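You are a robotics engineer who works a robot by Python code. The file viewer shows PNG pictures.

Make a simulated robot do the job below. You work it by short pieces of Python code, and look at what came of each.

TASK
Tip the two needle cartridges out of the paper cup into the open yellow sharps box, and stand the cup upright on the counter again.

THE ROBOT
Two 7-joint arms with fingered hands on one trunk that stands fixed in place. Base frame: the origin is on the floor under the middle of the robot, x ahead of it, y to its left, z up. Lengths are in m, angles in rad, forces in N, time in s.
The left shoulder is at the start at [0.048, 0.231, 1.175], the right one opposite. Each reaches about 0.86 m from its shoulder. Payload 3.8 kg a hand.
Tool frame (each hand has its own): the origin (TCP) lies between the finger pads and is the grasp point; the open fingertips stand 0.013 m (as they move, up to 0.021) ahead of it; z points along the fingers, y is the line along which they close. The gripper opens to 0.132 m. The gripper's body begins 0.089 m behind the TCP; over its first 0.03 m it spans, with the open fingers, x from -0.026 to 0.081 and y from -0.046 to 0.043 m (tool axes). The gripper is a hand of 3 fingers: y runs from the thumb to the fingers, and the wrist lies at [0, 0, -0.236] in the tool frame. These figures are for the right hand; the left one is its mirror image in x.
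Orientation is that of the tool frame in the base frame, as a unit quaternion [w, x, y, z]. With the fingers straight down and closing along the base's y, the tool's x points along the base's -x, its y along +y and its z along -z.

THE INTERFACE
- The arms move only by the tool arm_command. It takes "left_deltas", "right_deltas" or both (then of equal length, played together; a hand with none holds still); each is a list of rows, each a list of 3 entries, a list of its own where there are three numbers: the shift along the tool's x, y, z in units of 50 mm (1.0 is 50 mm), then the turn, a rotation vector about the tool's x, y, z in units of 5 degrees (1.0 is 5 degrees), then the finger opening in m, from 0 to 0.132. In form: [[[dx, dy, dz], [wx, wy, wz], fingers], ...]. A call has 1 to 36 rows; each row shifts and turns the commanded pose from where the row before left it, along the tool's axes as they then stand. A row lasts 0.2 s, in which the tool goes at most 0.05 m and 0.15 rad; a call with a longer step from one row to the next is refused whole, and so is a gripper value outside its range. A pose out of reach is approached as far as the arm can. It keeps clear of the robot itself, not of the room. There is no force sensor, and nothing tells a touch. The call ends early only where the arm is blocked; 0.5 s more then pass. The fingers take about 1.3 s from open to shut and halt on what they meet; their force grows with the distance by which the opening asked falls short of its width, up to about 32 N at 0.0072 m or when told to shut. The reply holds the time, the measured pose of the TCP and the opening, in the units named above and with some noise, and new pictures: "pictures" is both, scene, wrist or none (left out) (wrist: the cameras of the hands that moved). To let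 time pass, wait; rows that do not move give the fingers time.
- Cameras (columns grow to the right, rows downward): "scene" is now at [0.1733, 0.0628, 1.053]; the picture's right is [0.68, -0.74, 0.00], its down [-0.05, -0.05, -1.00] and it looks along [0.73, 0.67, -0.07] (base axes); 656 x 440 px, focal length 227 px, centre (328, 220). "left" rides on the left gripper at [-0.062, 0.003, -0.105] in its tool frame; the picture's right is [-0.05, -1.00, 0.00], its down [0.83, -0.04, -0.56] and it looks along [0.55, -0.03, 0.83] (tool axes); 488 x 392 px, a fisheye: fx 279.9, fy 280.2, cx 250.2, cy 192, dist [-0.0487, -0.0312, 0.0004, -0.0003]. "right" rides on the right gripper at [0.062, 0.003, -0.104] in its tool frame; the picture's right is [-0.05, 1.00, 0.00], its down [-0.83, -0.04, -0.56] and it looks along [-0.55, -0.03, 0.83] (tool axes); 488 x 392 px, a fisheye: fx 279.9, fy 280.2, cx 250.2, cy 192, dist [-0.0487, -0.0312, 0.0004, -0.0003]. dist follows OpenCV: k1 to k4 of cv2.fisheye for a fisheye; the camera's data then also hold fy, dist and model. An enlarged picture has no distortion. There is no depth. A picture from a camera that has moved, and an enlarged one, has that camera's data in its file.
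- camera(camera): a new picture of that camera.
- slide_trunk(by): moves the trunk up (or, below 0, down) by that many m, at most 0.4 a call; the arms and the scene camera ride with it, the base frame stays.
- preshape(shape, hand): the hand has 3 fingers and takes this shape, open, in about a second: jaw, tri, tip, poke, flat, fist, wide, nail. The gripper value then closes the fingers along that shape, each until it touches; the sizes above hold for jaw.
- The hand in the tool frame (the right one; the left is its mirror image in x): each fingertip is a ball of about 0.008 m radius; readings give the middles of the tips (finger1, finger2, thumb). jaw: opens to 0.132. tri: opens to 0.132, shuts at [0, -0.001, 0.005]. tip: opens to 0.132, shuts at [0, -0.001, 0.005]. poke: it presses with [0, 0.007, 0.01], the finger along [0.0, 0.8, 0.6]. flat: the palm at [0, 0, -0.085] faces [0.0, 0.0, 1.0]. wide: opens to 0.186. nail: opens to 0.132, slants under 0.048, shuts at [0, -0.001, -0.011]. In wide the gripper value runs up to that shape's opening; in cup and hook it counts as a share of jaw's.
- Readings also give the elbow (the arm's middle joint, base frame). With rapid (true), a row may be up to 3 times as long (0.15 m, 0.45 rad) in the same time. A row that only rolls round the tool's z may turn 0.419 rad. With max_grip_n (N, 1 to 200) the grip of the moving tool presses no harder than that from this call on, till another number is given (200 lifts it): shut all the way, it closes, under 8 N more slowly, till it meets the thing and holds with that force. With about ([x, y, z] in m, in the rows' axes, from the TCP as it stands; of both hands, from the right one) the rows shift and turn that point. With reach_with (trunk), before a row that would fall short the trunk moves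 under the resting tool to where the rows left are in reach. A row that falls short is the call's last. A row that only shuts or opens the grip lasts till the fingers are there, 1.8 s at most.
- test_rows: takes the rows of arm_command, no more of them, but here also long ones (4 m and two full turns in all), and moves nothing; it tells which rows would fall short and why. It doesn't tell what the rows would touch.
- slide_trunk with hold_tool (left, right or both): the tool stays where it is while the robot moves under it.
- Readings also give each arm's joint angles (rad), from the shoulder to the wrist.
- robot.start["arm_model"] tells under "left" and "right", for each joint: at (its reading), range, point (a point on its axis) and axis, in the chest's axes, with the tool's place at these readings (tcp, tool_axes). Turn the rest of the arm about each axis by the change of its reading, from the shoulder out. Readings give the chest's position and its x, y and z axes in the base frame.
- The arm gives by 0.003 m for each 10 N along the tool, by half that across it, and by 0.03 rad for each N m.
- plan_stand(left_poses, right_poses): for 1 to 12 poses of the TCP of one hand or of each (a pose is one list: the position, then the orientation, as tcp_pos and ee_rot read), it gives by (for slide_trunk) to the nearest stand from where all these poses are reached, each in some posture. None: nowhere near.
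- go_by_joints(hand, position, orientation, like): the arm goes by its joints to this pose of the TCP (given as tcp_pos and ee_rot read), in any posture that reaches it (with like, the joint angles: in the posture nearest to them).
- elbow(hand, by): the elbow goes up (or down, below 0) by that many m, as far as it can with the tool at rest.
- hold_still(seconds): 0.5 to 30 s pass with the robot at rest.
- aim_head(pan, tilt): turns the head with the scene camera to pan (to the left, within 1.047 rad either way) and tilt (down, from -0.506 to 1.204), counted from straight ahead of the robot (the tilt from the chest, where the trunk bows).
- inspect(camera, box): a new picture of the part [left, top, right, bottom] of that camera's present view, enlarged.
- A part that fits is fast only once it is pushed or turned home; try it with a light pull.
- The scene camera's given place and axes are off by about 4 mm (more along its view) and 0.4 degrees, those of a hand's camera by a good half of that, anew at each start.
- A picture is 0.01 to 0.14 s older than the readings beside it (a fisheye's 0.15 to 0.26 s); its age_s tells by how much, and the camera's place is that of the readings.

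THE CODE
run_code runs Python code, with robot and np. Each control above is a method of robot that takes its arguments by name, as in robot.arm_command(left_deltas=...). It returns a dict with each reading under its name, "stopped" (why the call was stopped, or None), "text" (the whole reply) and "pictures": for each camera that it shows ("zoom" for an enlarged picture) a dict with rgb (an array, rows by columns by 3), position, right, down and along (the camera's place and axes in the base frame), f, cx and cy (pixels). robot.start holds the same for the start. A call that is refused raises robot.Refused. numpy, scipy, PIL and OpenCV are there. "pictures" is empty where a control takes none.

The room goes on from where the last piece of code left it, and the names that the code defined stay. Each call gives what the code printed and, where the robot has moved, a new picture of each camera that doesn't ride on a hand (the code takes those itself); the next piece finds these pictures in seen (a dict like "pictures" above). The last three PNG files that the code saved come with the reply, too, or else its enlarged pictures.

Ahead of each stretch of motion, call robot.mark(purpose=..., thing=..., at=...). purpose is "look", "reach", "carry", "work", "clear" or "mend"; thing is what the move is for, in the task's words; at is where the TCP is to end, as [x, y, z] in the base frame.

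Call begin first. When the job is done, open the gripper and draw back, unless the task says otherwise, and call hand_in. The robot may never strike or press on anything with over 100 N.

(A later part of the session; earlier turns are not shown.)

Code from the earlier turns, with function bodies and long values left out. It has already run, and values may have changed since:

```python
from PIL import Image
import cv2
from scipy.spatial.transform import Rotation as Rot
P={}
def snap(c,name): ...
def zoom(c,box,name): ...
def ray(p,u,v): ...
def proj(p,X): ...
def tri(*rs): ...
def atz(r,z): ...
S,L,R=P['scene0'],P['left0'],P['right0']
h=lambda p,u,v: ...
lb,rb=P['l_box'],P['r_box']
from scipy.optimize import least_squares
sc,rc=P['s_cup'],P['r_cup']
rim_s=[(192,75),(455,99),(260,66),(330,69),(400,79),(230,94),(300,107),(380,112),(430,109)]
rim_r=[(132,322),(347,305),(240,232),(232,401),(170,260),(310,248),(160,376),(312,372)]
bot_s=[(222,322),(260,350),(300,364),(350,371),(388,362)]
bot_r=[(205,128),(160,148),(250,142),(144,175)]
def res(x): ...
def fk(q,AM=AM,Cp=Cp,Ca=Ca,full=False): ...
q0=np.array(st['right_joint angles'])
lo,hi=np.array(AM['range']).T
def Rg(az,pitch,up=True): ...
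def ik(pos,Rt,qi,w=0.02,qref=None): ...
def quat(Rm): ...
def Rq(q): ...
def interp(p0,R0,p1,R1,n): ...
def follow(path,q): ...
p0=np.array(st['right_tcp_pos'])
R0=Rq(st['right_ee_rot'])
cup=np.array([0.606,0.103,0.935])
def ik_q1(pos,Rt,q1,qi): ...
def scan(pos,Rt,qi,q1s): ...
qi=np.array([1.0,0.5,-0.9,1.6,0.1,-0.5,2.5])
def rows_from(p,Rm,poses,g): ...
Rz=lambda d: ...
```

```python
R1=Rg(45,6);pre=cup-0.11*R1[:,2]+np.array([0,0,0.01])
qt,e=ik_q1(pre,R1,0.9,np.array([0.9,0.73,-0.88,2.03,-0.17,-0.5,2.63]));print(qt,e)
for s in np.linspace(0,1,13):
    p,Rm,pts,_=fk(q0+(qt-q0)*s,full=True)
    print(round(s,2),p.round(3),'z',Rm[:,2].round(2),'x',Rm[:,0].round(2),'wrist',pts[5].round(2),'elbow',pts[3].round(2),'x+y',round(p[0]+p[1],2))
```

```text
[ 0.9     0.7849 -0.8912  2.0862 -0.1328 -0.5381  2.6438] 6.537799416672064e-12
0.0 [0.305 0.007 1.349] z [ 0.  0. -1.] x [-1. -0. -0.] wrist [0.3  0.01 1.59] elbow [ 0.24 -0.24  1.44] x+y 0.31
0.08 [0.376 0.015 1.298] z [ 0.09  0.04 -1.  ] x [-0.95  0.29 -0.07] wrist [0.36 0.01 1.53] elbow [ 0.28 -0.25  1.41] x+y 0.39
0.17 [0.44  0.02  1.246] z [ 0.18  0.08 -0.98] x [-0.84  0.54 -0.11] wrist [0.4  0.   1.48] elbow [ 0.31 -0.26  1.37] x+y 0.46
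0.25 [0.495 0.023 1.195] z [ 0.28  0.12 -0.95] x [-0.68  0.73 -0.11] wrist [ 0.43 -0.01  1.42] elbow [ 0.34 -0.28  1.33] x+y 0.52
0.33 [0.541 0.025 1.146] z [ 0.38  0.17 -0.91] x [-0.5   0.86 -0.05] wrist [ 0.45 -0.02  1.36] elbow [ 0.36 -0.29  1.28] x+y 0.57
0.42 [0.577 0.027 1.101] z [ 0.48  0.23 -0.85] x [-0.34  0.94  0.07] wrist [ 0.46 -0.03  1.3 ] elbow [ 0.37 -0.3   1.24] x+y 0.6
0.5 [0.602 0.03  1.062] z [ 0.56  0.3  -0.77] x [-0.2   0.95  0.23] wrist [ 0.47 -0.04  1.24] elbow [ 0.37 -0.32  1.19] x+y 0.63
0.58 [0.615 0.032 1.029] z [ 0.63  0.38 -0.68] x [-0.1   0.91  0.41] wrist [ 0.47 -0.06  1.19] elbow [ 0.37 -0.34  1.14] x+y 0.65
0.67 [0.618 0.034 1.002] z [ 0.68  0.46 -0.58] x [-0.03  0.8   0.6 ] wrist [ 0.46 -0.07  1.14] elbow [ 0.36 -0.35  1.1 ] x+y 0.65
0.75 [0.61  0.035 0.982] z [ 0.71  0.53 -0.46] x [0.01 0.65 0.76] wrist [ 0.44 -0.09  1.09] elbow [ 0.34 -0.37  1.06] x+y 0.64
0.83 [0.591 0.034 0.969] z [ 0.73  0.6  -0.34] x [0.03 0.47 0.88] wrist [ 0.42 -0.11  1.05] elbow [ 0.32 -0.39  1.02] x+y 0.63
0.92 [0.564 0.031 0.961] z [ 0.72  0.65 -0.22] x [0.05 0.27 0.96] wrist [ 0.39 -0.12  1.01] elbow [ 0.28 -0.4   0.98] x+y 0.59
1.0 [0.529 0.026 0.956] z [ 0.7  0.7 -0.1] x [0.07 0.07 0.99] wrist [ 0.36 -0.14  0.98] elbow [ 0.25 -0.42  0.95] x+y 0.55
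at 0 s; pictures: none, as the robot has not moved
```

```python
import itertools
def box_pts(a,b,n=4): return np.array(list(itertools.product(*[np.linspace(a[i],b[i],n) for i in range(3)])))
HAND=np.vstack([box_pts([-0.028,-0.084,-0.138],[0.028,0.082,0.013],5),box_pts([-0.026,-0.046,-0.125],[0.081,0.043,-0.089]),box_pts([-0.045,-0.045,-0.28],[0.045,0.045,-0.138])])
bu=np.array([0.476,-0.879,0]);bv=np.array([0.879,0.476,0]);BC=np.array([0.3615,0.3245,0]);ZT=1.098
def d_box(X):
    d=np.stack([np.abs((X-BC)@bu)-0.127,np.abs((X-BC)@bv)-0.087,X[:,2]-ZT],1); return np.min(np.linalg.norm(np.maximum(d,0),axis=1)+np.minimum(d.max(1),0))
def d_cup(X):
    d=np.stack([np.hypot(X[:,0]-0.606,X[:,1]-0.103)-0.046,X[:,2]-0.985],1); return np.min(np.linalg.norm(np.maximum(d,0),axis=1)+np.minimum(d.max(1),0))
def d_ctr(X):
    d=np.stack([(0.505-X[:,0]-X[:,1])/1.414,X[:,2]-0.88],1); return np.min(np.linalg.norm(np.maximum(d,0),axis=1)+np.minimum(d.max(1),0))
for back,dz,pi in[(0.15,0.04,6),(0.16,0.07,10),(0.18,0.05,8),(0.15,0.09,12),(0.2,0.08,10)]:
    Rr=Rg(45,pi);pp=cup-back*np.array([.7071,.7071,0])+[0,0,dz]
    for q1 in(0.85,0.95,1.05):
        qt,e=ik_q1(pp,Rr,q1,np.array([0.9,0.73,-0.88,2.03,-0.17,-0.5,2.63]))
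        D=[]
        for s in np.linspace(0,1,41):
            p,Rm=fk(q0+(qt-q0)*s);X=p+HAND@Rm.T;D.append([d_cup(X),d_box(X),d_ctr(X)])
        print(pp.round(3),qt.round(2),np.min(D,0).round(3),fk(qt,full=True)[2][3].round(2))
```

```text
[ 0.5   -0.003  0.975] [ 0.85  0.9  -0.86  2.24 -0.11 -0.58  2.67] [0.01  0.142 0.04 ] [ 0.23 -0.45  0.97]
[ 0.5   -0.003  0.975] [ 0.95  0.97 -0.98  2.24 -0.24 -0.6   2.87] [0.009 0.142 0.047] [ 0.25 -0.46  1.  ]
[ 0.5   -0.003  0.975] [ 1.05  1.01 -1.1   2.25 -0.35 -0.63  3.04] [0.01  0.142 0.053] [ 0.26 -0.46  1.02]
[ 0.493 -0.01   1.005] [ 0.85  0.89 -0.71  2.33  0.22 -0.72  2.41] [0.04  0.143 0.059] [ 0.23 -0.45  0.97]
[ 0.493 -0.01   1.005] [ 0.95  0.98 -0.84  2.33  0.1  -0.7   2.61] [0.038 0.144 0.064] [ 0.25 -0.46  1.  ]
[ 0.493 -0.01   1.005] [ 1.05  1.04 -0.96  2.34  0.   -0.69  2.78] [0.036 0.144 0.07 ] [ 0.26 -0.47  1.03]
[ 0.479 -0.024  0.985] [ 0.85  1.02 -0.86  2.35 -0.07 -0.62  2.7 ] [0.038 0.15  0.045] [ 0.22 -0.47  0.99]
[ 0.479 -0.024  0.985] [ 0.95  1.08 -0.98  2.35 -0.19 -0.63  2.88] [0.037 0.15  0.051] [ 0.24 -0.48  1.02]
[ 0.479 -0.024  0.985] [ 1.05  1.12 -1.1   2.36 -0.28 -0.66  3.03] [0.037 0.15  0.057] [ 0.25 -0.48  1.04]
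[ 0.5   -0.003  1.025] [ 0.85  0.78 -0.58  2.32  0.41 -0.85  2.2 ] [0.048 0.114 0.077] [ 0.24 -0.42  0.95]
[ 0.5   -0.003  1.025] [ 0.95  0.9  -0.72  2.33  0.32 -0.8   2.4 ] [0.053 0.138 0.08 ] [ 0.26 -0.44  0.99]
[ 0.5   -0.003  1.025] [ 1.05  0.98 -0.84  2.33  0.23 -0.76  2.58] [0.052 0.141 0.085] [ 0.27 -0.45  1.02]
[ 0.465 -0.038  1.015] [ 0.85  1.08 -0.75  2.45  0.13 -0.69  2.61] [0.064 0.156 0.067] [ 0.22 -0.49  1.01]
[ 0.465 -0.038  1.015] [ 0.95  1.15 -0.88  2.46  0.02 -0.69  2.78] [0.064 0.156 0.073] [ 0.23 -0.49  1.04]
[ 0.465 -0.038  1.015] [ 1.05  1.2  -1.    2.46 -0.07 -0.69  2.92] [0.061 0.156 0.079] [ 0.24 -0.5   1.07]
at 0 s; pictures: none, as the robot has not moved
```

```python
print('lamp base',atz(h(R,84,188),0.02),'chair',atz(h(R,176,28),0.08),'seat',atz(h(R,90,45),0.5),'machine',atz(h(R,100,500),0.0),atz(h(R,100,500),0.8))
Rr=Rg(45,12);pp=np.array([0.485,-0.018,1.02])
qt,e=ik_q1(pp,Rr,0.95,np.array([0.9,0.73,-0.88,2.03,-0.17,-0.5,2.63]))
D=[];E=[]
for s in np.linspace(0,1,41):
    p,Rm,pts,_=fk(q0+(qt-q0)*s,full=True);X=p+HAND@Rm.T;D.append([d_cup(X),d_box(X),d_ctr(X)]);E.append(pts[3])
print(qt,np.min(D,0))
im=R['rgb'].copy();im=cv2.resize(im,None,fx=2,fy=2)
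for u,v in proj(R,np.array(E)): cv2.circle(im,(int(2*u),int(2*v)),3,(255,0,0),-1)
Image.fromarray(im).save('chk.png')
```

```text
lamp base [ 0.3458 -1.3772  0.02  ] chair [-0.0527 -0.8596  0.08  ] seat [-0.0394 -0.8554  0.5   ] machine [ 1.8047 -2.0832  0.    ] [ 0.9445 -0.9304  0.8   ]
[ 0.95    1.002  -0.7711  2.3846  0.2436 -0.7583  2.5296] [0.0581 0.1471 0.0755]
at 0 s; pictures: chk.png
```

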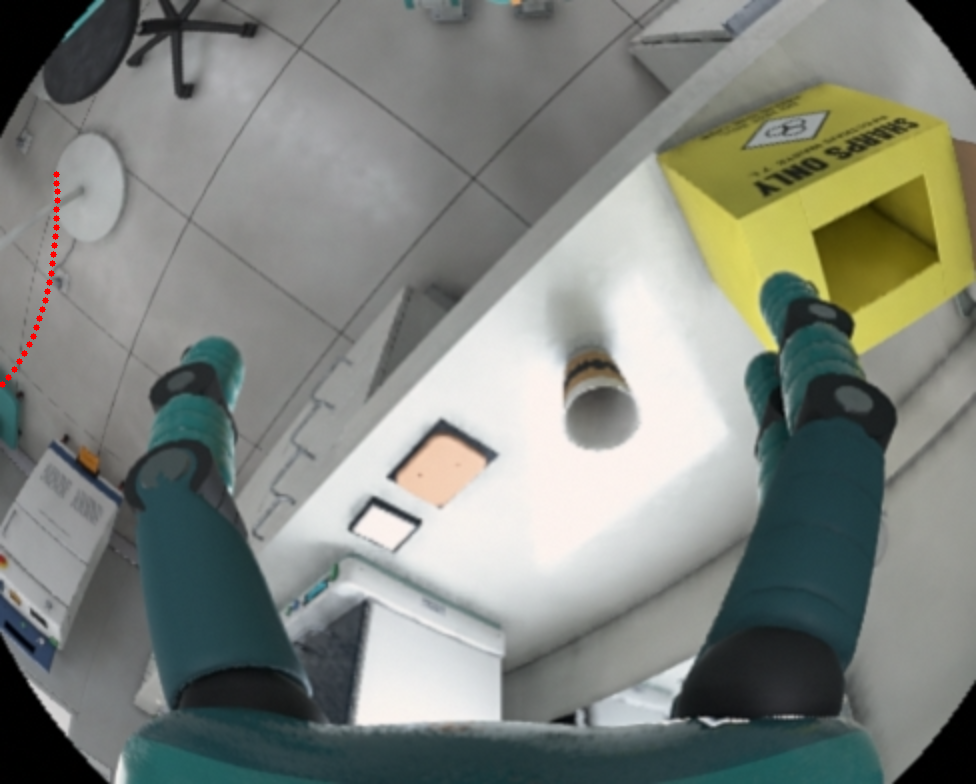

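```python
def state(r):
    global cur
    cur=r
    print(r['stopped'],'t',r['time_s'],'pos',r['right_tcp_pos'],'q',r['right_joint angles'],'gap',r['right_finger_gap'],'elbow',r['right_elbow'],'chest',r['chest position'])
    return np.array(r['right_tcp_pos']),Rq(r['right_ee_rot'])
def save2(p,name): Image.fromarray(p['rgb']).resize((p['rgb'].shape[1]*2,p['rgb'].shape[0]*2),Image.LANCZOS).save(name+'.png')
robot.mark(purpose='reach',thing='paper cup',at=[float(v) for v in pp])
r=robot.go_by_joints(hand='right',position=[float(v) for v in pp],orientation=quat(Rr),like=[float(v) for v in qt])
p,Rm=state(r);print(r['text'])
save2(snap('right','right1'),'right1')
```

```text
None t 4.1 pos [0.4853, -0.018, 1.0194] q [0.958, 1.007, -0.778, 2.384, 0.241, -0.757, 2.545] gap 0.132 elbow [0.2457, -0.4634, 1.0124] chest [0.0152, -0.0006, 1.1454]
time_s: 4.1
left_tcp_pos: [0.2734, 0.3426, 1.3481]
left_ee_rot: [0.002, 0.0, 1.0, 0.002]
left_finger_gap: 0.132
left_shape: jaw
left_fingertips: [[-0.011, 0.0744, 0.0048], [0.0112, 0.0744, 0.0051], [0.0, -0.0748, 0.0033]]
left_joint angles: [2.955, 0.079, 1.627, 1.574, -2.573, -2.014, 0.262]
left_elbow: [0.1914, 0.0984, 1.4329]
right_tcp_pos: [0.4853, -0.018, 1.0194]
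right_ee_rot: [-0.241, 0.72, 0.296, 0.58]
right_finger_gap: 0.132
right_shape: jaw
right_fingertips: [[0.0119, 0.0739, 0.0047], [-0.012, 0.0743, 0.0052], [0.0001, -0.0747, 0.0034]]
right_joint angles: [0.958, 1.007, -0.778, 2.384, 0.241, -0.757, 2.545]
right_elbow: [0.2457, -0.4634, 1.0124]
trunk travel left (down, up): [-0.441, 0.041]
chest position: [0.0152, -0.0006, 1.1454]
chest axes: [[0.9558, 0.0, -0.294], [0.0, 1.0, 0.0], [0.294, 0.0, 0.9558]]
head pan, tilt: [0.742, 0.07]
at 4 s; pictures: scene, right1.png
```

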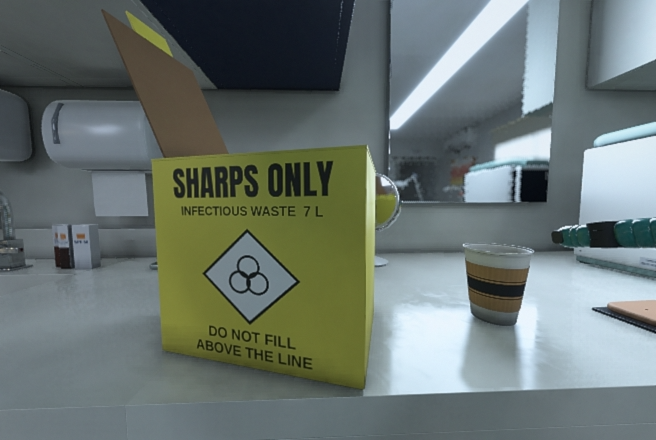

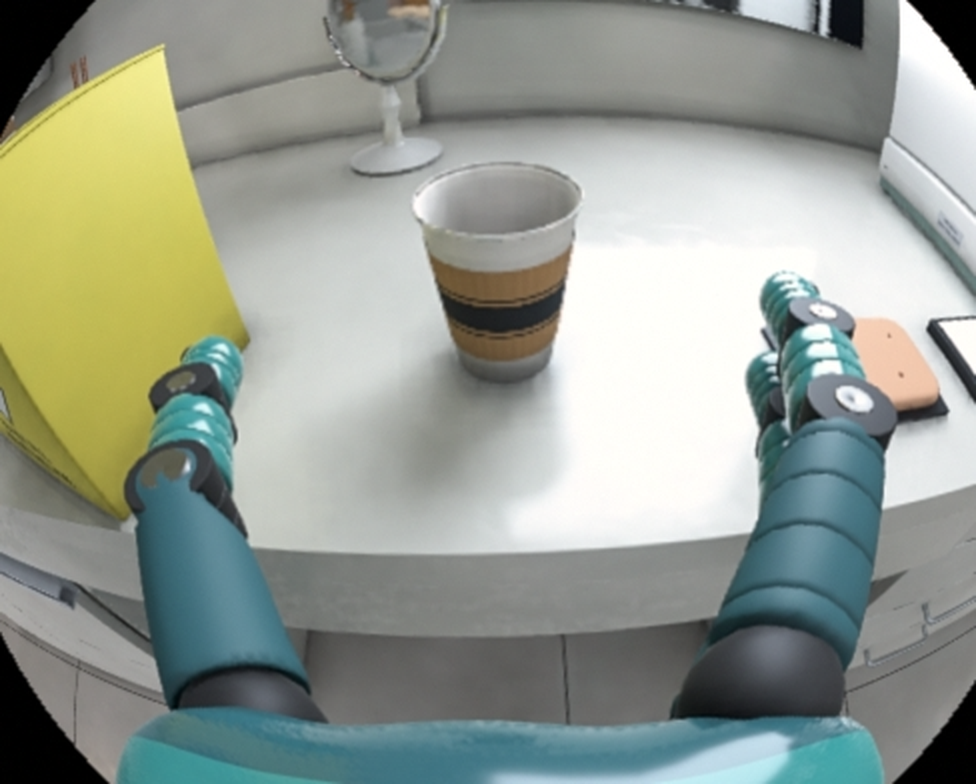

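```python
z1=zoom('right',[190,70,310,200],'r_cup1')
im=z1['rgb'].copy();t=np.linspace(0,2*np.pi,60)
for z,rr in[(0.9842,0.0443),(0.877,0.0302)]:
    for u,v in proj(z1,np.stack([0.6069+rr*np.cos(t),0.1039+rr*np.sin(t),z+0*t],1)): cv2.circle(im,(int(round(u)),int(round(v))),1,(255,0,0),-1)
Image.fromarray(im).resize((976,976),Image.LANCZOS).save('chk.png')
for azp in(45,52,60):
    R1=Rg(45,6);R2=Rg(azp,6)
    poses=[(cup-0.08*R1[:,2],R1),(cup,R1),(cup+[0,0,0.08],R1),(np.array([0.57,0.13,1.15]),Rg(48,6)),(np.array([0.43,0.24,1.19]),R2)]+[(np.array([0.38,0.305,1.19]),R2@Rz(-a)) for a in(45,90,115,140)]
    poses+=poses[-2::-1]
    print(azp,robot.test_rows(right_deltas=rows_from(p,Rm,poses,0.132))['text'])
```

```text
r_cup1 (488, 488, 3) {'position': array([ 0.4255, -0.0829,  1.1033]), 'right': array([ 0.6958, -0.7162, -0.055 ]), 'down': array([-0.541 , -0.4721, -0.6961]), 'along': array([ 0.4726,  0.514 , -0.7159]), 'f': 956.3, 'cx': 244.5, 'cy': 459.8, 'age_s': 0.16}
45 every row is in reach
right fingertips at the last pose, as now bent (base frame): [[0.607, -0.001, 0.956], [0.605, -0.003, 0.932], [0.5, 0.103, 0.944]]
52 every row is in reach
right fingertips at the last pose, as now bent (base frame): [[0.607, -0.001, 0.956], [0.605, -0.003, 0.932], [0.499, 0.103, 0.944]]
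60 every row is in reach
right fingertips at the last pose, as now bent (base frame): [[0.607, -0.001, 0.956], [0.605, -0.003, 0.932], [0.499, 0.103, 0.944]]
at 4 s; pictures: scene, r_cup1.png, chk.png
```

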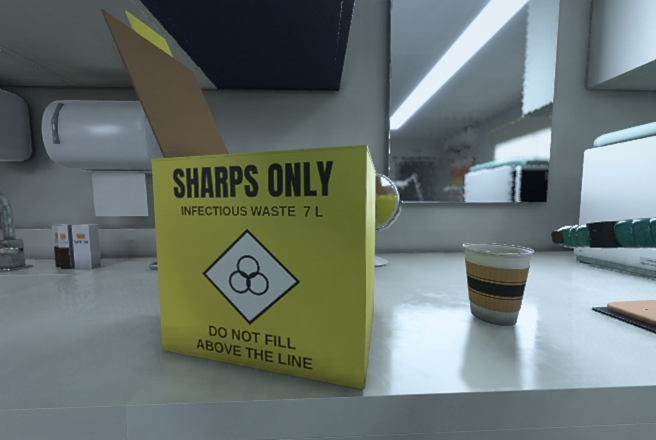

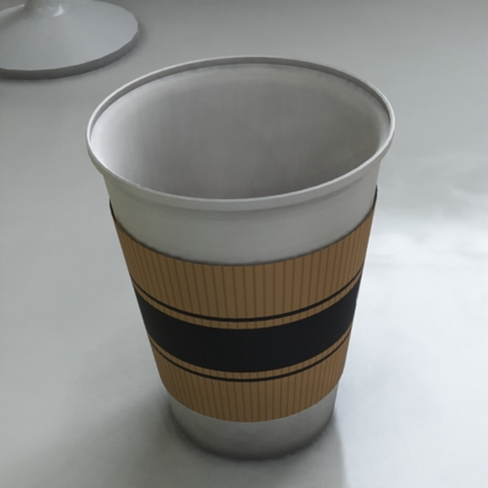

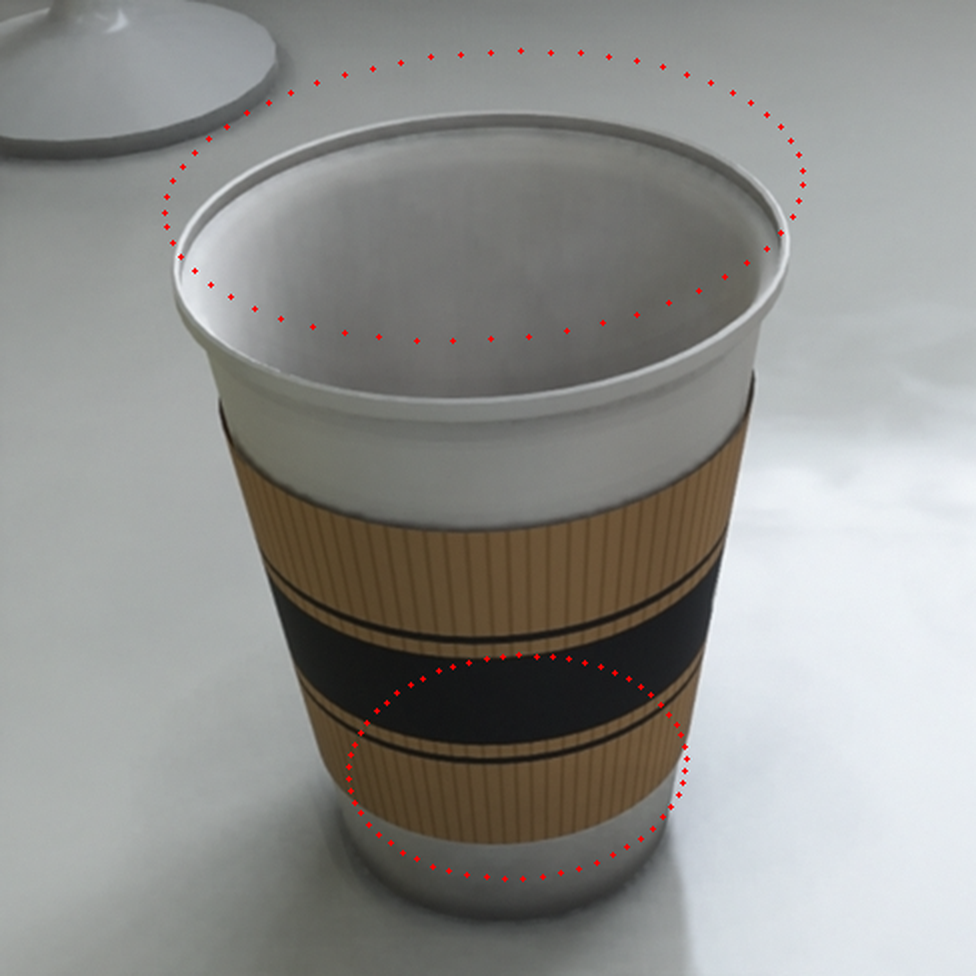

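```python
def adj(p,d):
    A=np.stack([p['right'],p['down'],p['along']],1);q=dict(p)
    B=A@Rot.from_rotvec(d[3:]).as_matrix();q['position']=p['position']+A@d[:3];q['right'],q['down'],q['along']=B.T;return q
rim1=[(87,138),(394,120),(255,56),(150,74),(350,74),(225,200),(130,185),(320,187),(100,105),(372,160)]
bot1=[(255,459),(200,447),(305,447),(175,419),(333,412)]
R1p=P['right1']
def circ_res(p,c,rr,pts):
    # distance of the ray's hit in the circle's plane from the circle, scaled to pixels
    t=np.linspace(0,2*np.pi,721);uv=proj(p,np.stack([c[0]+rr*np.cos(t),c[1]+rr*np.sin(t),c[2]+0*t],1));out=[]
    for q in pts:
        i=np.argmin(np.linalg.norm(uv[:-1]-q,axis=1));tg=uv[i+1]-uv[i];tg/=np.linalg.norm(tg);d=np.array(q)-uv[i]
        out.append(tg[0]*d[1]-tg[1]*d[0])
    return np.array(out)
def model(x):
    cx,cy,zt,rt,zb,rb_=x[:6];bx,by,ba,bl,bw,bz,ol,ow=x[6:14];dS,dR,dL=x[14:20],x[20:26],x[26:32]
    u=np.array([np.cos(ba),np.sin(ba),0]);v=np.array([-np.sin(ba),np.cos(ba),0])
    B=lambda a,b,z,l=bl,w=bw: np.array([bx,by,z])+a*l/2*u+b*w/2*v
    out=[]
    for p,d,rim,bot in[(sc,dS,rim_s,bot_s),(rc,dR,rim_r,bot_r),(z1,dR,rim1,bot1)]:
        q=adj(p,d);out+=list(circ_res(q,(cx,cy,zt),rt,rim)/2)+list(circ_res(q,(cx,cy,zb),rb_,bot)/3)
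    def pt(p,d,X,uv,s,two=False):
        uv=np.array(uv)/2-0.25 if two else np.array(uv); out.extend((proj(adj(p,d),X)[0]-uv)/s)
    TFR,TFL,TBL,TBR,BFR,BFL,BBR=B(1,-1,bz),B(-1,-1,bz),B(-1,1,bz),B(1,1,bz),B(1,-1,zb),B(-1,-1,zb),B(1,1,zb)
    for X,uv in[(TFR,(734,290)),(TFL,(304,319)),(BFR,(728,778)),(BFL,(325,699))]: pt(S,dS,X,uv,0.8,True)
    for X,uv in[(TFR,(738,218)),(TFL,(948,122)),(BFR,(658,155)),(BFL,(826,85))]: pt(R,dR,X,uv,1,True)
    for X,uv in[(TBR,(163,46)),(BBR,(248,340)),(BFR,(124,519))]: pt(R1p,dR,X,uv,1.2,True)
    O=lambda a,b:B(a,b,bz,ol,ow)
    for X,uv in[(O(-1,-1),(183,303)),(O(1,-1),(342,219)),(O(1,1),(309,71)),(O(-1,1),(128,186)),(TFL,(148,367)),(TFR,(423,231)),(TBL,(30,156))]: pt(lb,dL,X,uv,1.2)
    for X,uv in[(O(-1,-1),(280,208)),(O(1,-1),(91,303)),(O(-1,1),(279,307)),(TFL,(378,109)),(TFR,(15,300)),(TBL,(355,319))]: pt(rb,dR,X,uv,1.5)
    out+=list(dS/np.array([.004,.004,.007,.007,.007,.007]))+list(dR/np.array([.0025,.0025,.004,.004,.004,.004]))+list(dL/np.array([.0025,.0025,.004,.004,.004,.004]))
    return np.array(out)
x0=np.r_[0.606,0.103,0.984,0.044,0.877,0.03,0.36,0.325,-1.075,0.25,0.17,1.097,0.139,0.089,np.zeros(18)]
F=least_squares(model,x0,x_scale=0.001);print(F.x[:14],F.x[14:].reshape(3,6),sep='\n');print(F.fun.round(1))
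```

```text
[ 0.6084  0.1052  0.9766  0.0448  0.8679  0.0311  0.3583  0.3238 -1.0768
  0.2489  0.1668  1.0998  0.1382  0.0875]
[[-0.0005  0.0049 -0.0062 -0.0053 -0.0055  0.0006]
 [ 0.002   0.0018 -0.0052  0.0077 -0.0015 -0.0048]
 [-0.     -0.0008 -0.0029  0.0008  0.0054 -0.0015]]
[ 0.8  0.5  1.   1.8  1.7  1.1  1.8  1.1 -0.1 -0.2  0.9  1.1  0.9 -0.1
  0.3  0.  -0.8  0.  -1.4 -0.9 -1.  -0.2 -0.1 -0.3 -0.6 -0.5 -0.6  0.1
  0.2  0.4 -0.6 -0.3  0.3  0.7  0.2  0.6  0.5  0.6  0.6  0.1 -1.3 -0.2
  0.8 -0.6 -0.1  0.   1.2  0.  -0.7  0.5 -0.  -0.6  0.  -0.5  1.3  0.2
 -0.2 -1.4  1.1  1.1  1.4  0.4  2.2 -1.3 -2.4 -0.4 -2.1 -0.3 -2.  -0.6
 -2.9  0.3  2.   0.3  3.8  2.   3.9  0.9  2.5  1.   1.7  0.7  2.1 -0.4
 -0.7  0.3 -0.6 -0.6 -1.7 -0.1  1.2 -0.9 -0.8 -0.8  0.1  0.8  0.7 -1.3
  1.9 -0.4 -1.2 -0.  -0.3 -0.7  0.2  1.3 -0.4]
at 4 s; pictures: none, as the robot has not moved
```

```python
def model2(x):
    cx,cy,zt,rt,zb,rb_=x[:6];bx,by,ba,bl,bw,bz,ol,ow=x[6:14];dS,dR,dL=x[14:20],x[20:26],x[26:32];dR0=dR+x[32:38];ou,ov=x[38:40]
    u=np.array([np.cos(ba),np.sin(ba),0]);v=np.array([-np.sin(ba),np.cos(ba),0])
    B=lambda a,b,z,l=bl,w=bw: np.array([bx,by,z])+a*l/2*u+b*w/2*v
    out=[]
    for p,d,rim,bot in[(sc,dS,rim_s,bot_s),(rc,dR0,rim_r,bot_r),(z1,dR,rim1,bot1)]:
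        q=adj(p,d);out+=list(circ_res(q,(cx,cy,zt),rt,rim)/2)+list(circ_res(q,(cx,cy,zb),rb_,bot)/3)
    def pt(p,d,X,uv,s,two=False):
        uv=np.array(uv)/2 if two else np.array(uv); out.extend((proj(adj(p,d),X)[0]-uv)/s)
    TFR,TFL,TBL,TBR,BFR,BFL,BBR=B(1,-1,bz),B(-1,-1,bz),B(-1,1,bz),B(1,1,bz),B(1,-1,zb),B(-1,-1,zb),B(1,1,zb)
    for X,uv in[(TFR,(734,290)),(TFL,(304,319)),(BFR,(728,778)),(BFL,(325,699))]: pt(S,dS,X,uv,0.8,True)
    for X,uv in[(TFR,(738,218)),(TFL,(948,122)),(BFR,(658,155)),(BFL,(826,85))]: pt(R,dR0,X,uv,1,True)
    for X,uv in[(TBR,(163,46)),(BBR,(248,340)),(BFR,(124,519))]: pt(R1p,dR,X,uv,1.2,True)
    O=lambda a,b:B(a,b,bz,ol,ow)+ou*u+ov*v
    for X,uv in[(O(-1,-1),(183,303)),(O(1,-1),(342,219)),(O(1,1),(309,71)),(O(-1,1),(128,186)),(TFL,(148,367)),(TFR,(423,231)),(TBL,(30,156))]: pt(lb,dL,X,uv,1.2)
    for X,uv in[(O(-1,-1),(280,208)),(O(1,-1),(91,303)),(O(-1,1),(279,307)),(TFL,(378,109)),(TFR,(15,300)),(TBL,(355,319))]: pt(rb,dR0,X,uv,1.5)
    out+=list(dS/np.array([.004,.004,.007,.007,.007,.007]))+list(dR/np.array([.0025,.0025,.004,.004,.004,.004]))+list(dL/np.array([.0025,.0025,.004,.004,.004,.004]))+list(x[32:38]/np.array([.002]*3+[.004]*3))
    return np.array(out)
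F2=least_squares(model2,np.r_[F.x,np.zeros(8)],x_scale=0.001);print(F2.x[:14],F2.x[14:38].reshape(4,6),F2.x[38:],sep='\n');print(F2.fun.round(1))
```

```text
[ 0.6091  0.1058  0.9761  0.0447  0.8669  0.0308  0.3605  0.3252 -1.0754
  0.2483  0.1681  1.0993  0.138   0.0881]
[[-0.0009  0.005  -0.0045 -0.0062 -0.0038  0.001 ]
 [ 0.0017  0.0003 -0.004   0.004   0.0004 -0.0061]
 [ 0.0014 -0.0007 -0.0025  0.0009  0.0005  0.0004]
 [ 0.0013  0.0003 -0.0001  0.0017 -0.0025  0.0026]]
[ 0.0005 -0.005 ]
[ 0.9  0.5  0.9  1.7  1.6  1.1  1.8  1.1 -0.  -0.2  0.6  0.8  0.6 -0.1
  0.4  0.1 -0.3 -0.  -1.  -0.6 -1.  -0.3 -0.  -0.2 -0.5 -0.4 -0.6  0.2
  0.   0.2 -0.6 -0.6  0.1  0.3  0.1  0.4  0.4  0.4  0.6  0.1 -0.9 -0.3
  0.9 -0.6 -0.4 -0.   0.8  0.3 -0.3  0.6  0.7 -0.7  0.3 -0.6  1.4 -0.1
 -0.3 -0.9  0.1  1.3  0.2  0.5  1.5  0.3 -0.2  0.4 -0.3 -0.2  0.1  0.7
 -0.3 -0.1  0.2 -0.2  0.2 -0.6  0.2  0.6 -0.2  0.2 -0.2  0.6  0.3 -0.3
  0.3  0.6  0.5 -0.5 -0.2 -0.2  1.3 -0.6 -0.9 -0.5  0.1  0.7  0.1 -1.
  1.   0.1 -1.5  0.5 -0.3 -0.6  0.2  0.1  0.1  0.6  0.1 -0.   0.4 -0.6
  0.7]
at 4 s; pictures: none, as the robot has not moved
```

```python
CUP=np.array([0.609,0.106,0.867]);OC=np.array([0.3563,0.3224,1.099]);ZT=1.0995
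def bez(Pts,s):
    Pts=[np.array(a,float) for a in Pts]
    while len(Pts)>1: Pts=[a+(b-a)*s for a,b in zip(Pts[:-1],Pts[1:])]
    return Pts[0]
def slerp(Ra,Rb,s): return Ra@Rot.from_rotvec(Rot.from_matrix(Ra.T@Rb).as_rotvec()*s).as_matrix()
ease=lambda s: s*s*(3-2*s)
def chk(rows): 
    a=np.array([[np.linalg.norm(r[0])*0.05,np.linalg.norm(r[1])*np.radians(5)] for r in rows]);print(len(rows),'rows, max step',a.max(0))
RG=Rg(45,6);fw=np.array([.7071,.7071,0]);G=np.array([CUP[0],CUP[1],0.928])+0.003*fw
n=10;poses=[(bez([p,p+0.03*fw+[0,0,-0.05],G-0.09*RG[:,2],G],ease(s)),slerp(Rm,RG,min(1,ease(s)*1.3))) for s in np.arange(1,n+1)/n]
rows=rows_from(p,Rm,poses,0.132);chk(rows)
print(robot.test_rows(right_deltas=rows)['text'])
robot.mark(purpose='reach',thing='paper cup',at=[float(v) for v in G])
r=robot.arm_command(right_deltas=rows);cmd=poses[-1];p,Rm=state(r)
print(G,Rot.from_matrix(RG.T@Rm).as_rotvec())
save2(snap('right','right2'),'right2');zoom('scene',[420,200,656,358],'s_g')
```

```text
10 rows, max step [0.0308 0.0209]
every row is in reach
right fingertips at the last pose, as now bent (base frame): [[0.668, 0.061, 0.941], [0.666, 0.059, 0.917], [0.561, 0.164, 0.928]]
None t 6.4 pos [0.6087, 0.1096, 0.9289] q [1.028, 0.457, -0.862, 1.616, -0.052, -0.384, 2.45] gap 0.132 elbow [0.2905, -0.3124, 0.9298] chest [0.0154, -0.0006, 1.1452]
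[0.6111 0.1081 0.928 ] [ 0.0042  0.0014 -0.0019]
s_g (440, 656, 3) {'position': array([0.1733, 0.0627, 1.0526]), 'right': array([ 0.6759, -0.737 ,  0.    ]), 'down': array([-0.051 , -0.0468, -0.9976]), 'along': array([ 0.7352,  0.6743, -0.0692]), 'f': 632.2, 'cx': -255.7, 'cy': 56.0, 'age_s': 0.02}
at 6 s; pictures: scene, right2.png, s_g.png
```

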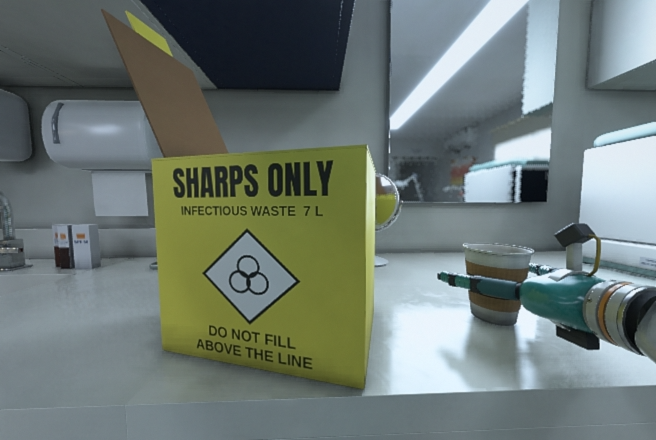

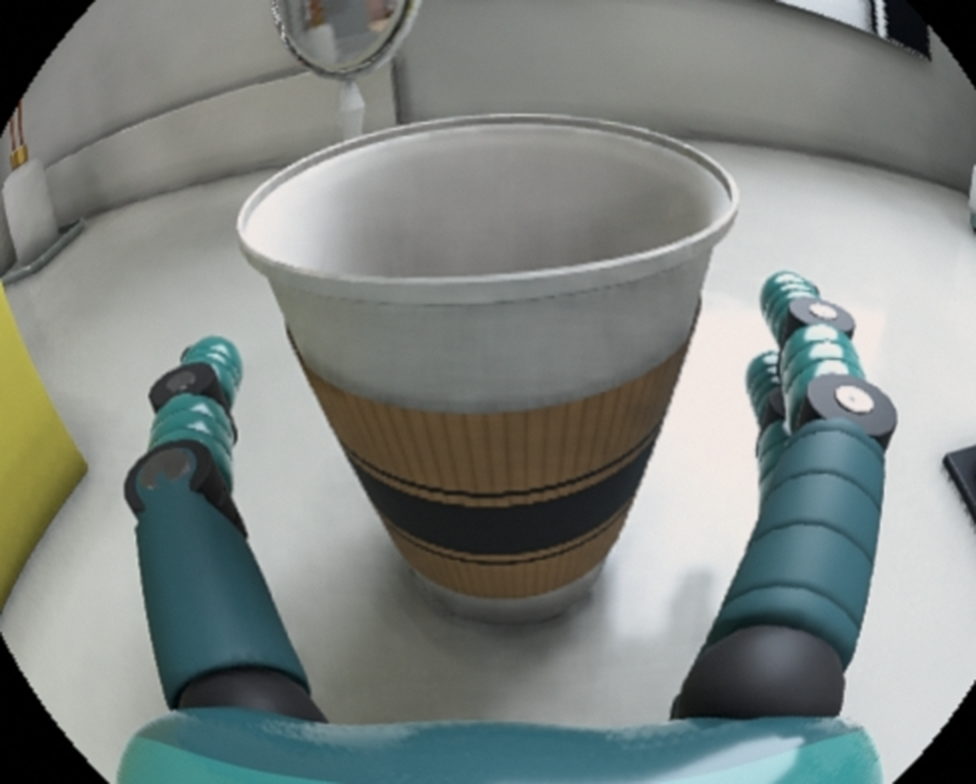

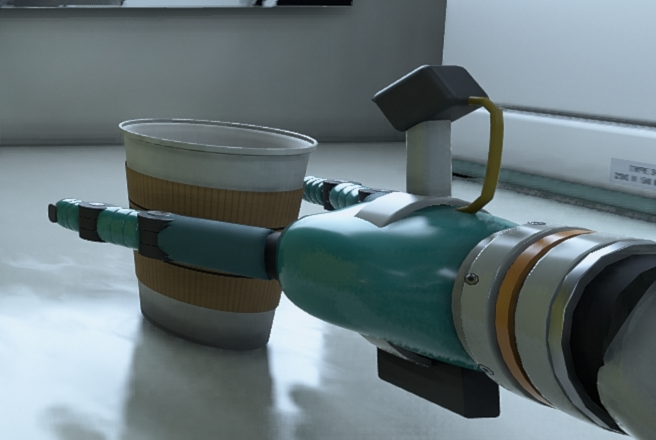

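```python
R2p=P['right2'];rim2=np.array([(238,228),(739,200),(520,114),(380,130),(660,135),(440,279),(320,268),(620,262),(280,172),(712,165)])/2
def fit_rim(pic,pts,d):
    q=adj(pic,d);f=least_squares(lambda x:circ_res(q,x[:3],0.0447,pts),[0.609,0.106,0.976],x_scale=0.001);return f.x,f.fun.round(1)
for d in(np.zeros(6),F2.x[20:26]):
    c,e=fit_rim(R2p,rim2,d);print(c,e,'tool',Rm.T@(np.array([c[0],c[1],p[2]])-p))
# check on the hand camera's mount: where the fingertips project
im=cv2.resize(R2p['rgb'],None,fx=2,fy=2)
for d,col in((np.zeros(6),(255,0,0)),(F2.x[20:26],(0,0,255))):
    for u,v in proj(adj(R2p,d),p+np.array(r['right_fingertips'])@Rm.T): cv2.circle(im,(int(2*u),int(2*v)),4,col,-1)
Image.fromarray(im).save('chk.png')
```

```text
[0.6105 0.1096 0.9726] [ 1.   1.5 -0.2  0.6 -0.7 -0.2 -2.2  0.8  0.3 -2.7] tool [0.0001 0.0013 0.0012]
[0.6093 0.1059 0.9752] [ 0.7  1.   0.2  0.7 -0.2  0.1 -1.7  0.6  0.  -2.4] tool [-0.0002  0.003  -0.0022]
at 6 s; pictures: chk.png
```

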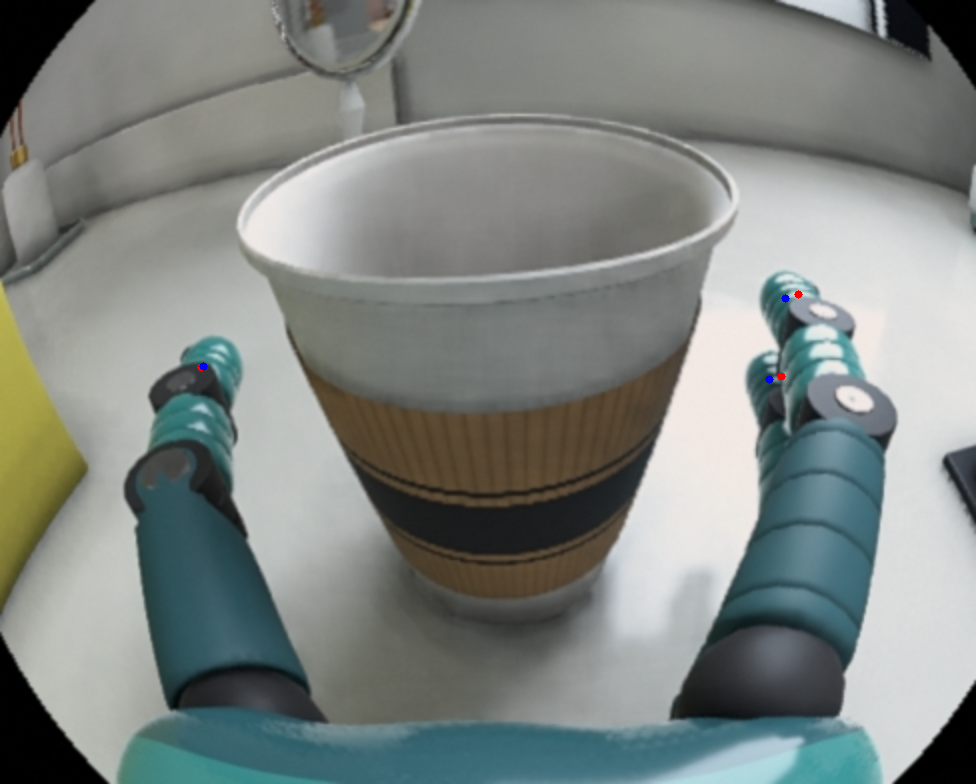

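```python
robot.mark(purpose='reach',thing='paper cup',at=[float(v) for v in G])
r=robot.arm_command(right_deltas=[[[0,0.04,0.02],[0,0,0],0.09],[[0,0,0],[0,0,0],0.0]],max_grip_n=5)
p,Rm=state(r);print(r['right_fingertips'])
save2(snap('right','right3'),'right3');zoom('scene',[420,200,656,358],'s_g')
```

```text
None t 9.5 pos [0.6116, 0.1079, 0.9296] q [1.037, 0.463, -0.871, 1.609, -0.065, -0.38, 2.475] gap 0.069 elbow [0.2876, -0.311, 0.9325] chest [0.0152, -0.0006, 1.1455]
[[0.0126, 0.0409, 0.0047], [-0.0118, 0.0393, 0.0053], [-0.0005, -0.0465, 0.0039]]
s_g (440, 656, 3) {'position': array([0.1733, 0.0627, 1.053 ]), 'right': array([ 0.6759, -0.737 ,  0.    ]), 'down': array([-0.0511, -0.0468, -0.9976]), 'along': array([ 0.7352,  0.6743, -0.0693]), 'f': 632.2, 'cx': -255.7, 'cy': 56.0, 'age_s': 0.045}
at 9 s; pictures: scene, right3.png, s_g.png
```

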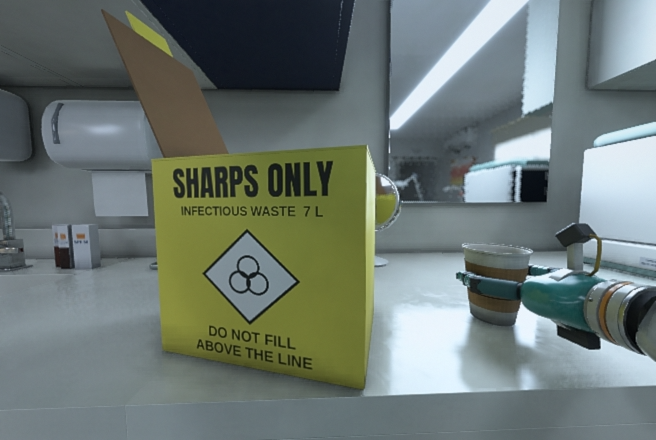

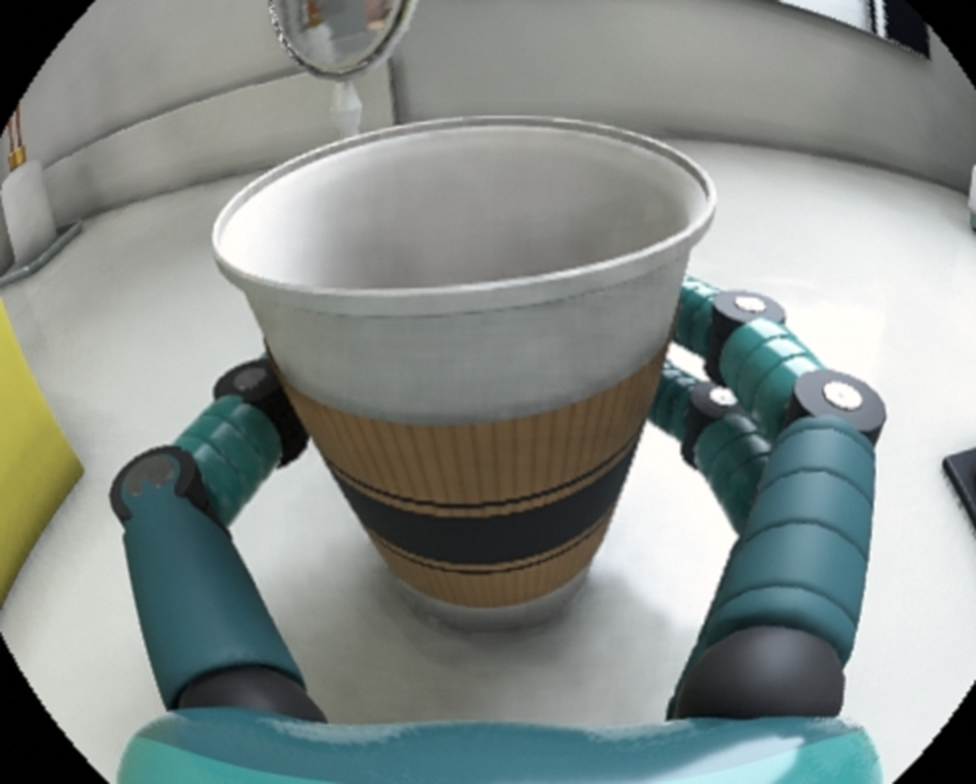

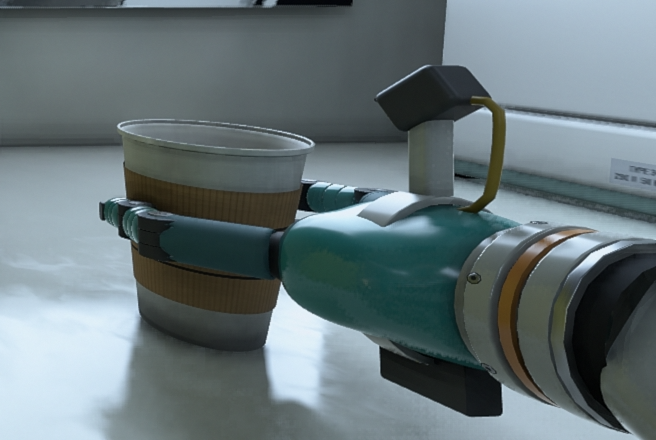

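```python
R3p=P['right3'];q3=adj(R3p,F2.x[20:26])
o,d=ray(q3,158/2,487/2);o=Rm.T@(o-p);d=Rm.T@d;print('thumb knuckle',o+d*(0.009-o[0])/d[0])
rim3=np.array([(214,245),(717,200),(500,117),(360,134),(640,136),(420,291),(300,284),(600,268),(255,182),(692,166)])/2
c,e=fit_rim(R3p,rim3,F2.x[20:26]);print(c,e)
Gp,GR=p.copy(),Rm.copy()
rimT=Rm.T@(c-p);axT=Rm.T@np.array([0,0,1.]);print(rimT,axT)
t=np.linspace(0,2*np.pi,36,endpoint=False);e1=np.array([0,1.,0]);e1-=axT*(e1@axT);e1/=np.linalg.norm(e1);e2=np.cross(axT,e1)
ring=np.outer(np.cos(t),e1)+np.outer(np.sin(t),e2)
CUPT=np.vstack([rimT+0.045*ring,rimT-0.109*axT+0.031*ring,rimT-0.055*axT+0.039*ring])
HAND2=np.vstack([box_pts([-0.012,-0.083,-0.06],[0.012,-0.04,-0.015]),box_pts([-0.024,0.04,-0.06],[0.024,0.082,-0.015]),box_pts([-0.024,-0.058,-0.02],[0.024,0.055,0.013]),box_pts([-0.028,-0.048,-0.138],[0.028,0.046,-0.08]),box_pts([0.03,-0.022,-0.14],[0.086,0.022,-0.085]),box_pts([-0.055,-0.02,-0.18],[-0.02,0.02,-0.11]),box_pts([-0.04,-0.04,-0.28],[0.04,0.04,-0.14])])
BC=np.array([0.3605,0.3252,0])
lipT=rimT-0.044*e1
RP=Rg(50,6);pdir=np.array([np.cos(np.radians(146)),np.sin(np.radians(146)),0]);LIP=OC-0.027*pdir
def pour_pose(phi):
    Rr=RP@Rz(-phi);low=(np.vstack([HAND2,CUPT])@Rr.T)[:,2].min()
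    pos=LIP-Rr@lipT
    pos[2]=np.interp(phi,[20,60,90,105,120,135],[1.205,1.2,1.194,1.191,1.187,1.186])
    return pos,Rr
for phi in(20,40,60,75,90,105,120,135):
    pos,Rr=pour_pose(phi);print(phi,pos,'lip over top',round((pos+Rr@lipT)[2]-ZT,3),'tilt',round(np.degrees(np.arccos((Rr@axT)[2]))),'hand',round(d_box(pos+HAND2@Rr.T),3),'cup',round(d_box(pos+CUPT@Rr.T),3))
P1,RP1=pour_pose(20)
def carry_pose(s):
    pos=bez([Gp,Gp+[0,0,0.17],np.array([0.59,0.125,1.235]),np.array([0.52,0.19,1.22]),P1],s)
    return pos,slerp(GR,RP,ease(s))@Rz(-20*ease(np.clip((s-0.55)/0.45,0,1)))
n=18;carry=[carry_pose(ease(s)) for s in np.arange(1,n+1)/n]
for pos,Rr in carry: print(pos,round(d_box(pos+HAND2@Rr.T),3),round(d_box(pos+CUPT@Rr.T),3))
rows=rows_from(p,Rm,carry,0.0);chk(rows)
print(robot.test_rows(right_deltas=rows+rows_from(*carry[-1],[pour_pose(a) for a in(40,60,75,90,105,120,135)],0.0))['text'])
```

```text
thumb knuckle [ 0.009  -0.0519 -0.054 ]
[0.6077 0.1061 0.9736] [ 0.3  0.7  0.3  1.2  0.1  0.2 -1.3  0.6 -0.  -2.1]
[ 0.0433 -0.0014 -0.0086] [ 0.9945  0.001  -0.1044]
20 [0.4266 0.2749 1.205 ] lip over top 0.131 tilt 20 hand 0.059 cup 0.033
40 [0.432  0.2732 1.2025] lip over top 0.108 tilt 40 hand 0.042 cup 0.032
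60 [0.4316 0.2765 1.2   ] lip over top 0.084 tilt 60 hand 0.025 cup 0.04
75 [0.4275 0.282  1.197 ] lip over top 0.066 tilt 74 hand 0.016 cup 0.049
90 [0.4205 0.2896 1.194 ] lip over top 0.05 tilt 89 hand 0.014 cup 0.049
105 [0.411  0.2989 1.191 ] lip over top 0.038 tilt 104 hand 0.01 cup 0.036
120 [0.3997 0.3092 1.187 ] lip over top 0.028 tilt 119 hand 0.012 cup 0.026
135 [0.3873 0.3198 1.186 ] lip over top 0.025 tilt 133 hand 0.019 cup 0.023
[0.6116 0.1079 0.9356] 0.108 0.14
[0.6114 0.108  0.9527] 0.108 0.14
[0.6108 0.1085 0.9787] 0.107 0.139
[0.6093 0.1098 1.0112] 0.105 0.137
[0.6063 0.1123 1.0477] 0.102 0.133
[0.6013 0.1167 1.0851] 0.096 0.13
[0.5936 0.1234 1.1205] 0.088 0.124
[0.5829 0.1329 1.1515] 0.085 0.117
[0.569  0.1453 1.1764] 0.088 0.1
[0.5523 0.1604 1.1944] 0.086 0.084
[0.5332 0.1777 1.2057] 0.083 0.07
[0.5125 0.1966 1.2113] 0.079 0.056
[0.4915 0.2158 1.2126] 0.076 0.045
[0.4713 0.2341 1.2114] 0.072 0.041
[0.4535 0.2504 1.2092] 0.067 0.038
[0.4392 0.2634 1.207 ] 0.061 0.035
[0.4299 0.2718 1.2055] 0.059 0.034
[0.4266 0.2749 1.205 ] 0.059 0.033
18 rows, max step [0.038  0.0823]
every row is in reach
right fingertips at the last pose, as now bent (base frame): [[0.363, 0.349, 1.204], [0.378, 0.338, 1.22], [0.413, 0.299, 1.152]]
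at 9 s; pictures: scene
```

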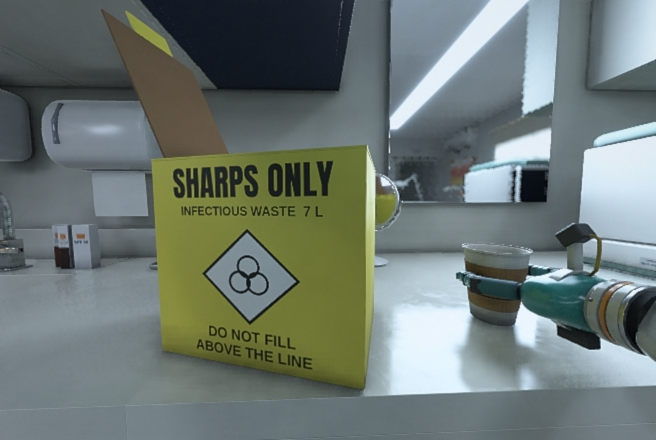

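```python
robot.mark(purpose='carry',thing='paper cup to the sharps box',at=[float(v) for v in P1])
r=robot.arm_command(right_deltas=rows);p,Rm=state(r);print(P1,Rot.from_matrix(RP1.T@Rm).as_rotvec(),r['right_fingertips'],r['left_tcp_pos'],r['left_elbow'])
save2(snap('right','right4'),'right4');save2(snap('left','left4'),'left4');zoom('left',[120,0,400,100],'l_box4')
```

```text
None t 13.6 pos [0.4263, 0.2746, 1.2026] q [1.834, 0.283, -1.026, 1.943, 0.262, -1.206, 2.473] gap 0.0605 elbow [0.378, -0.1776, 1.1501] chest [0.0151, -0.0006, 1.1455]
[0.4266 0.2749 1.205 ] [-0.0005  0.0038  0.0001] [[0.0121, 0.0358, 0.0051], [-0.012, 0.0345, 0.0052], [-0.001, -0.0418, 0.0043]] [0.2734, 0.3427, 1.3482] [0.1914, 0.0984, 1.4329]
l_box4 (488, 488, 3) {'position': array([0.336, 0.346, 1.452]), 'right': array([ 0.0511, -0.9987, -0.0028]), 'down': array([-0.8321, -0.0441,  0.5529]), 'along': array([-0.5523, -0.0259, -0.8333]), 'f': 325.1, 'cx': 219.4, 'cy': 471.4, 'age_s': 0.201}
at 14 s; pictures: scene, right4.png, left4.png, l_box4.png
```

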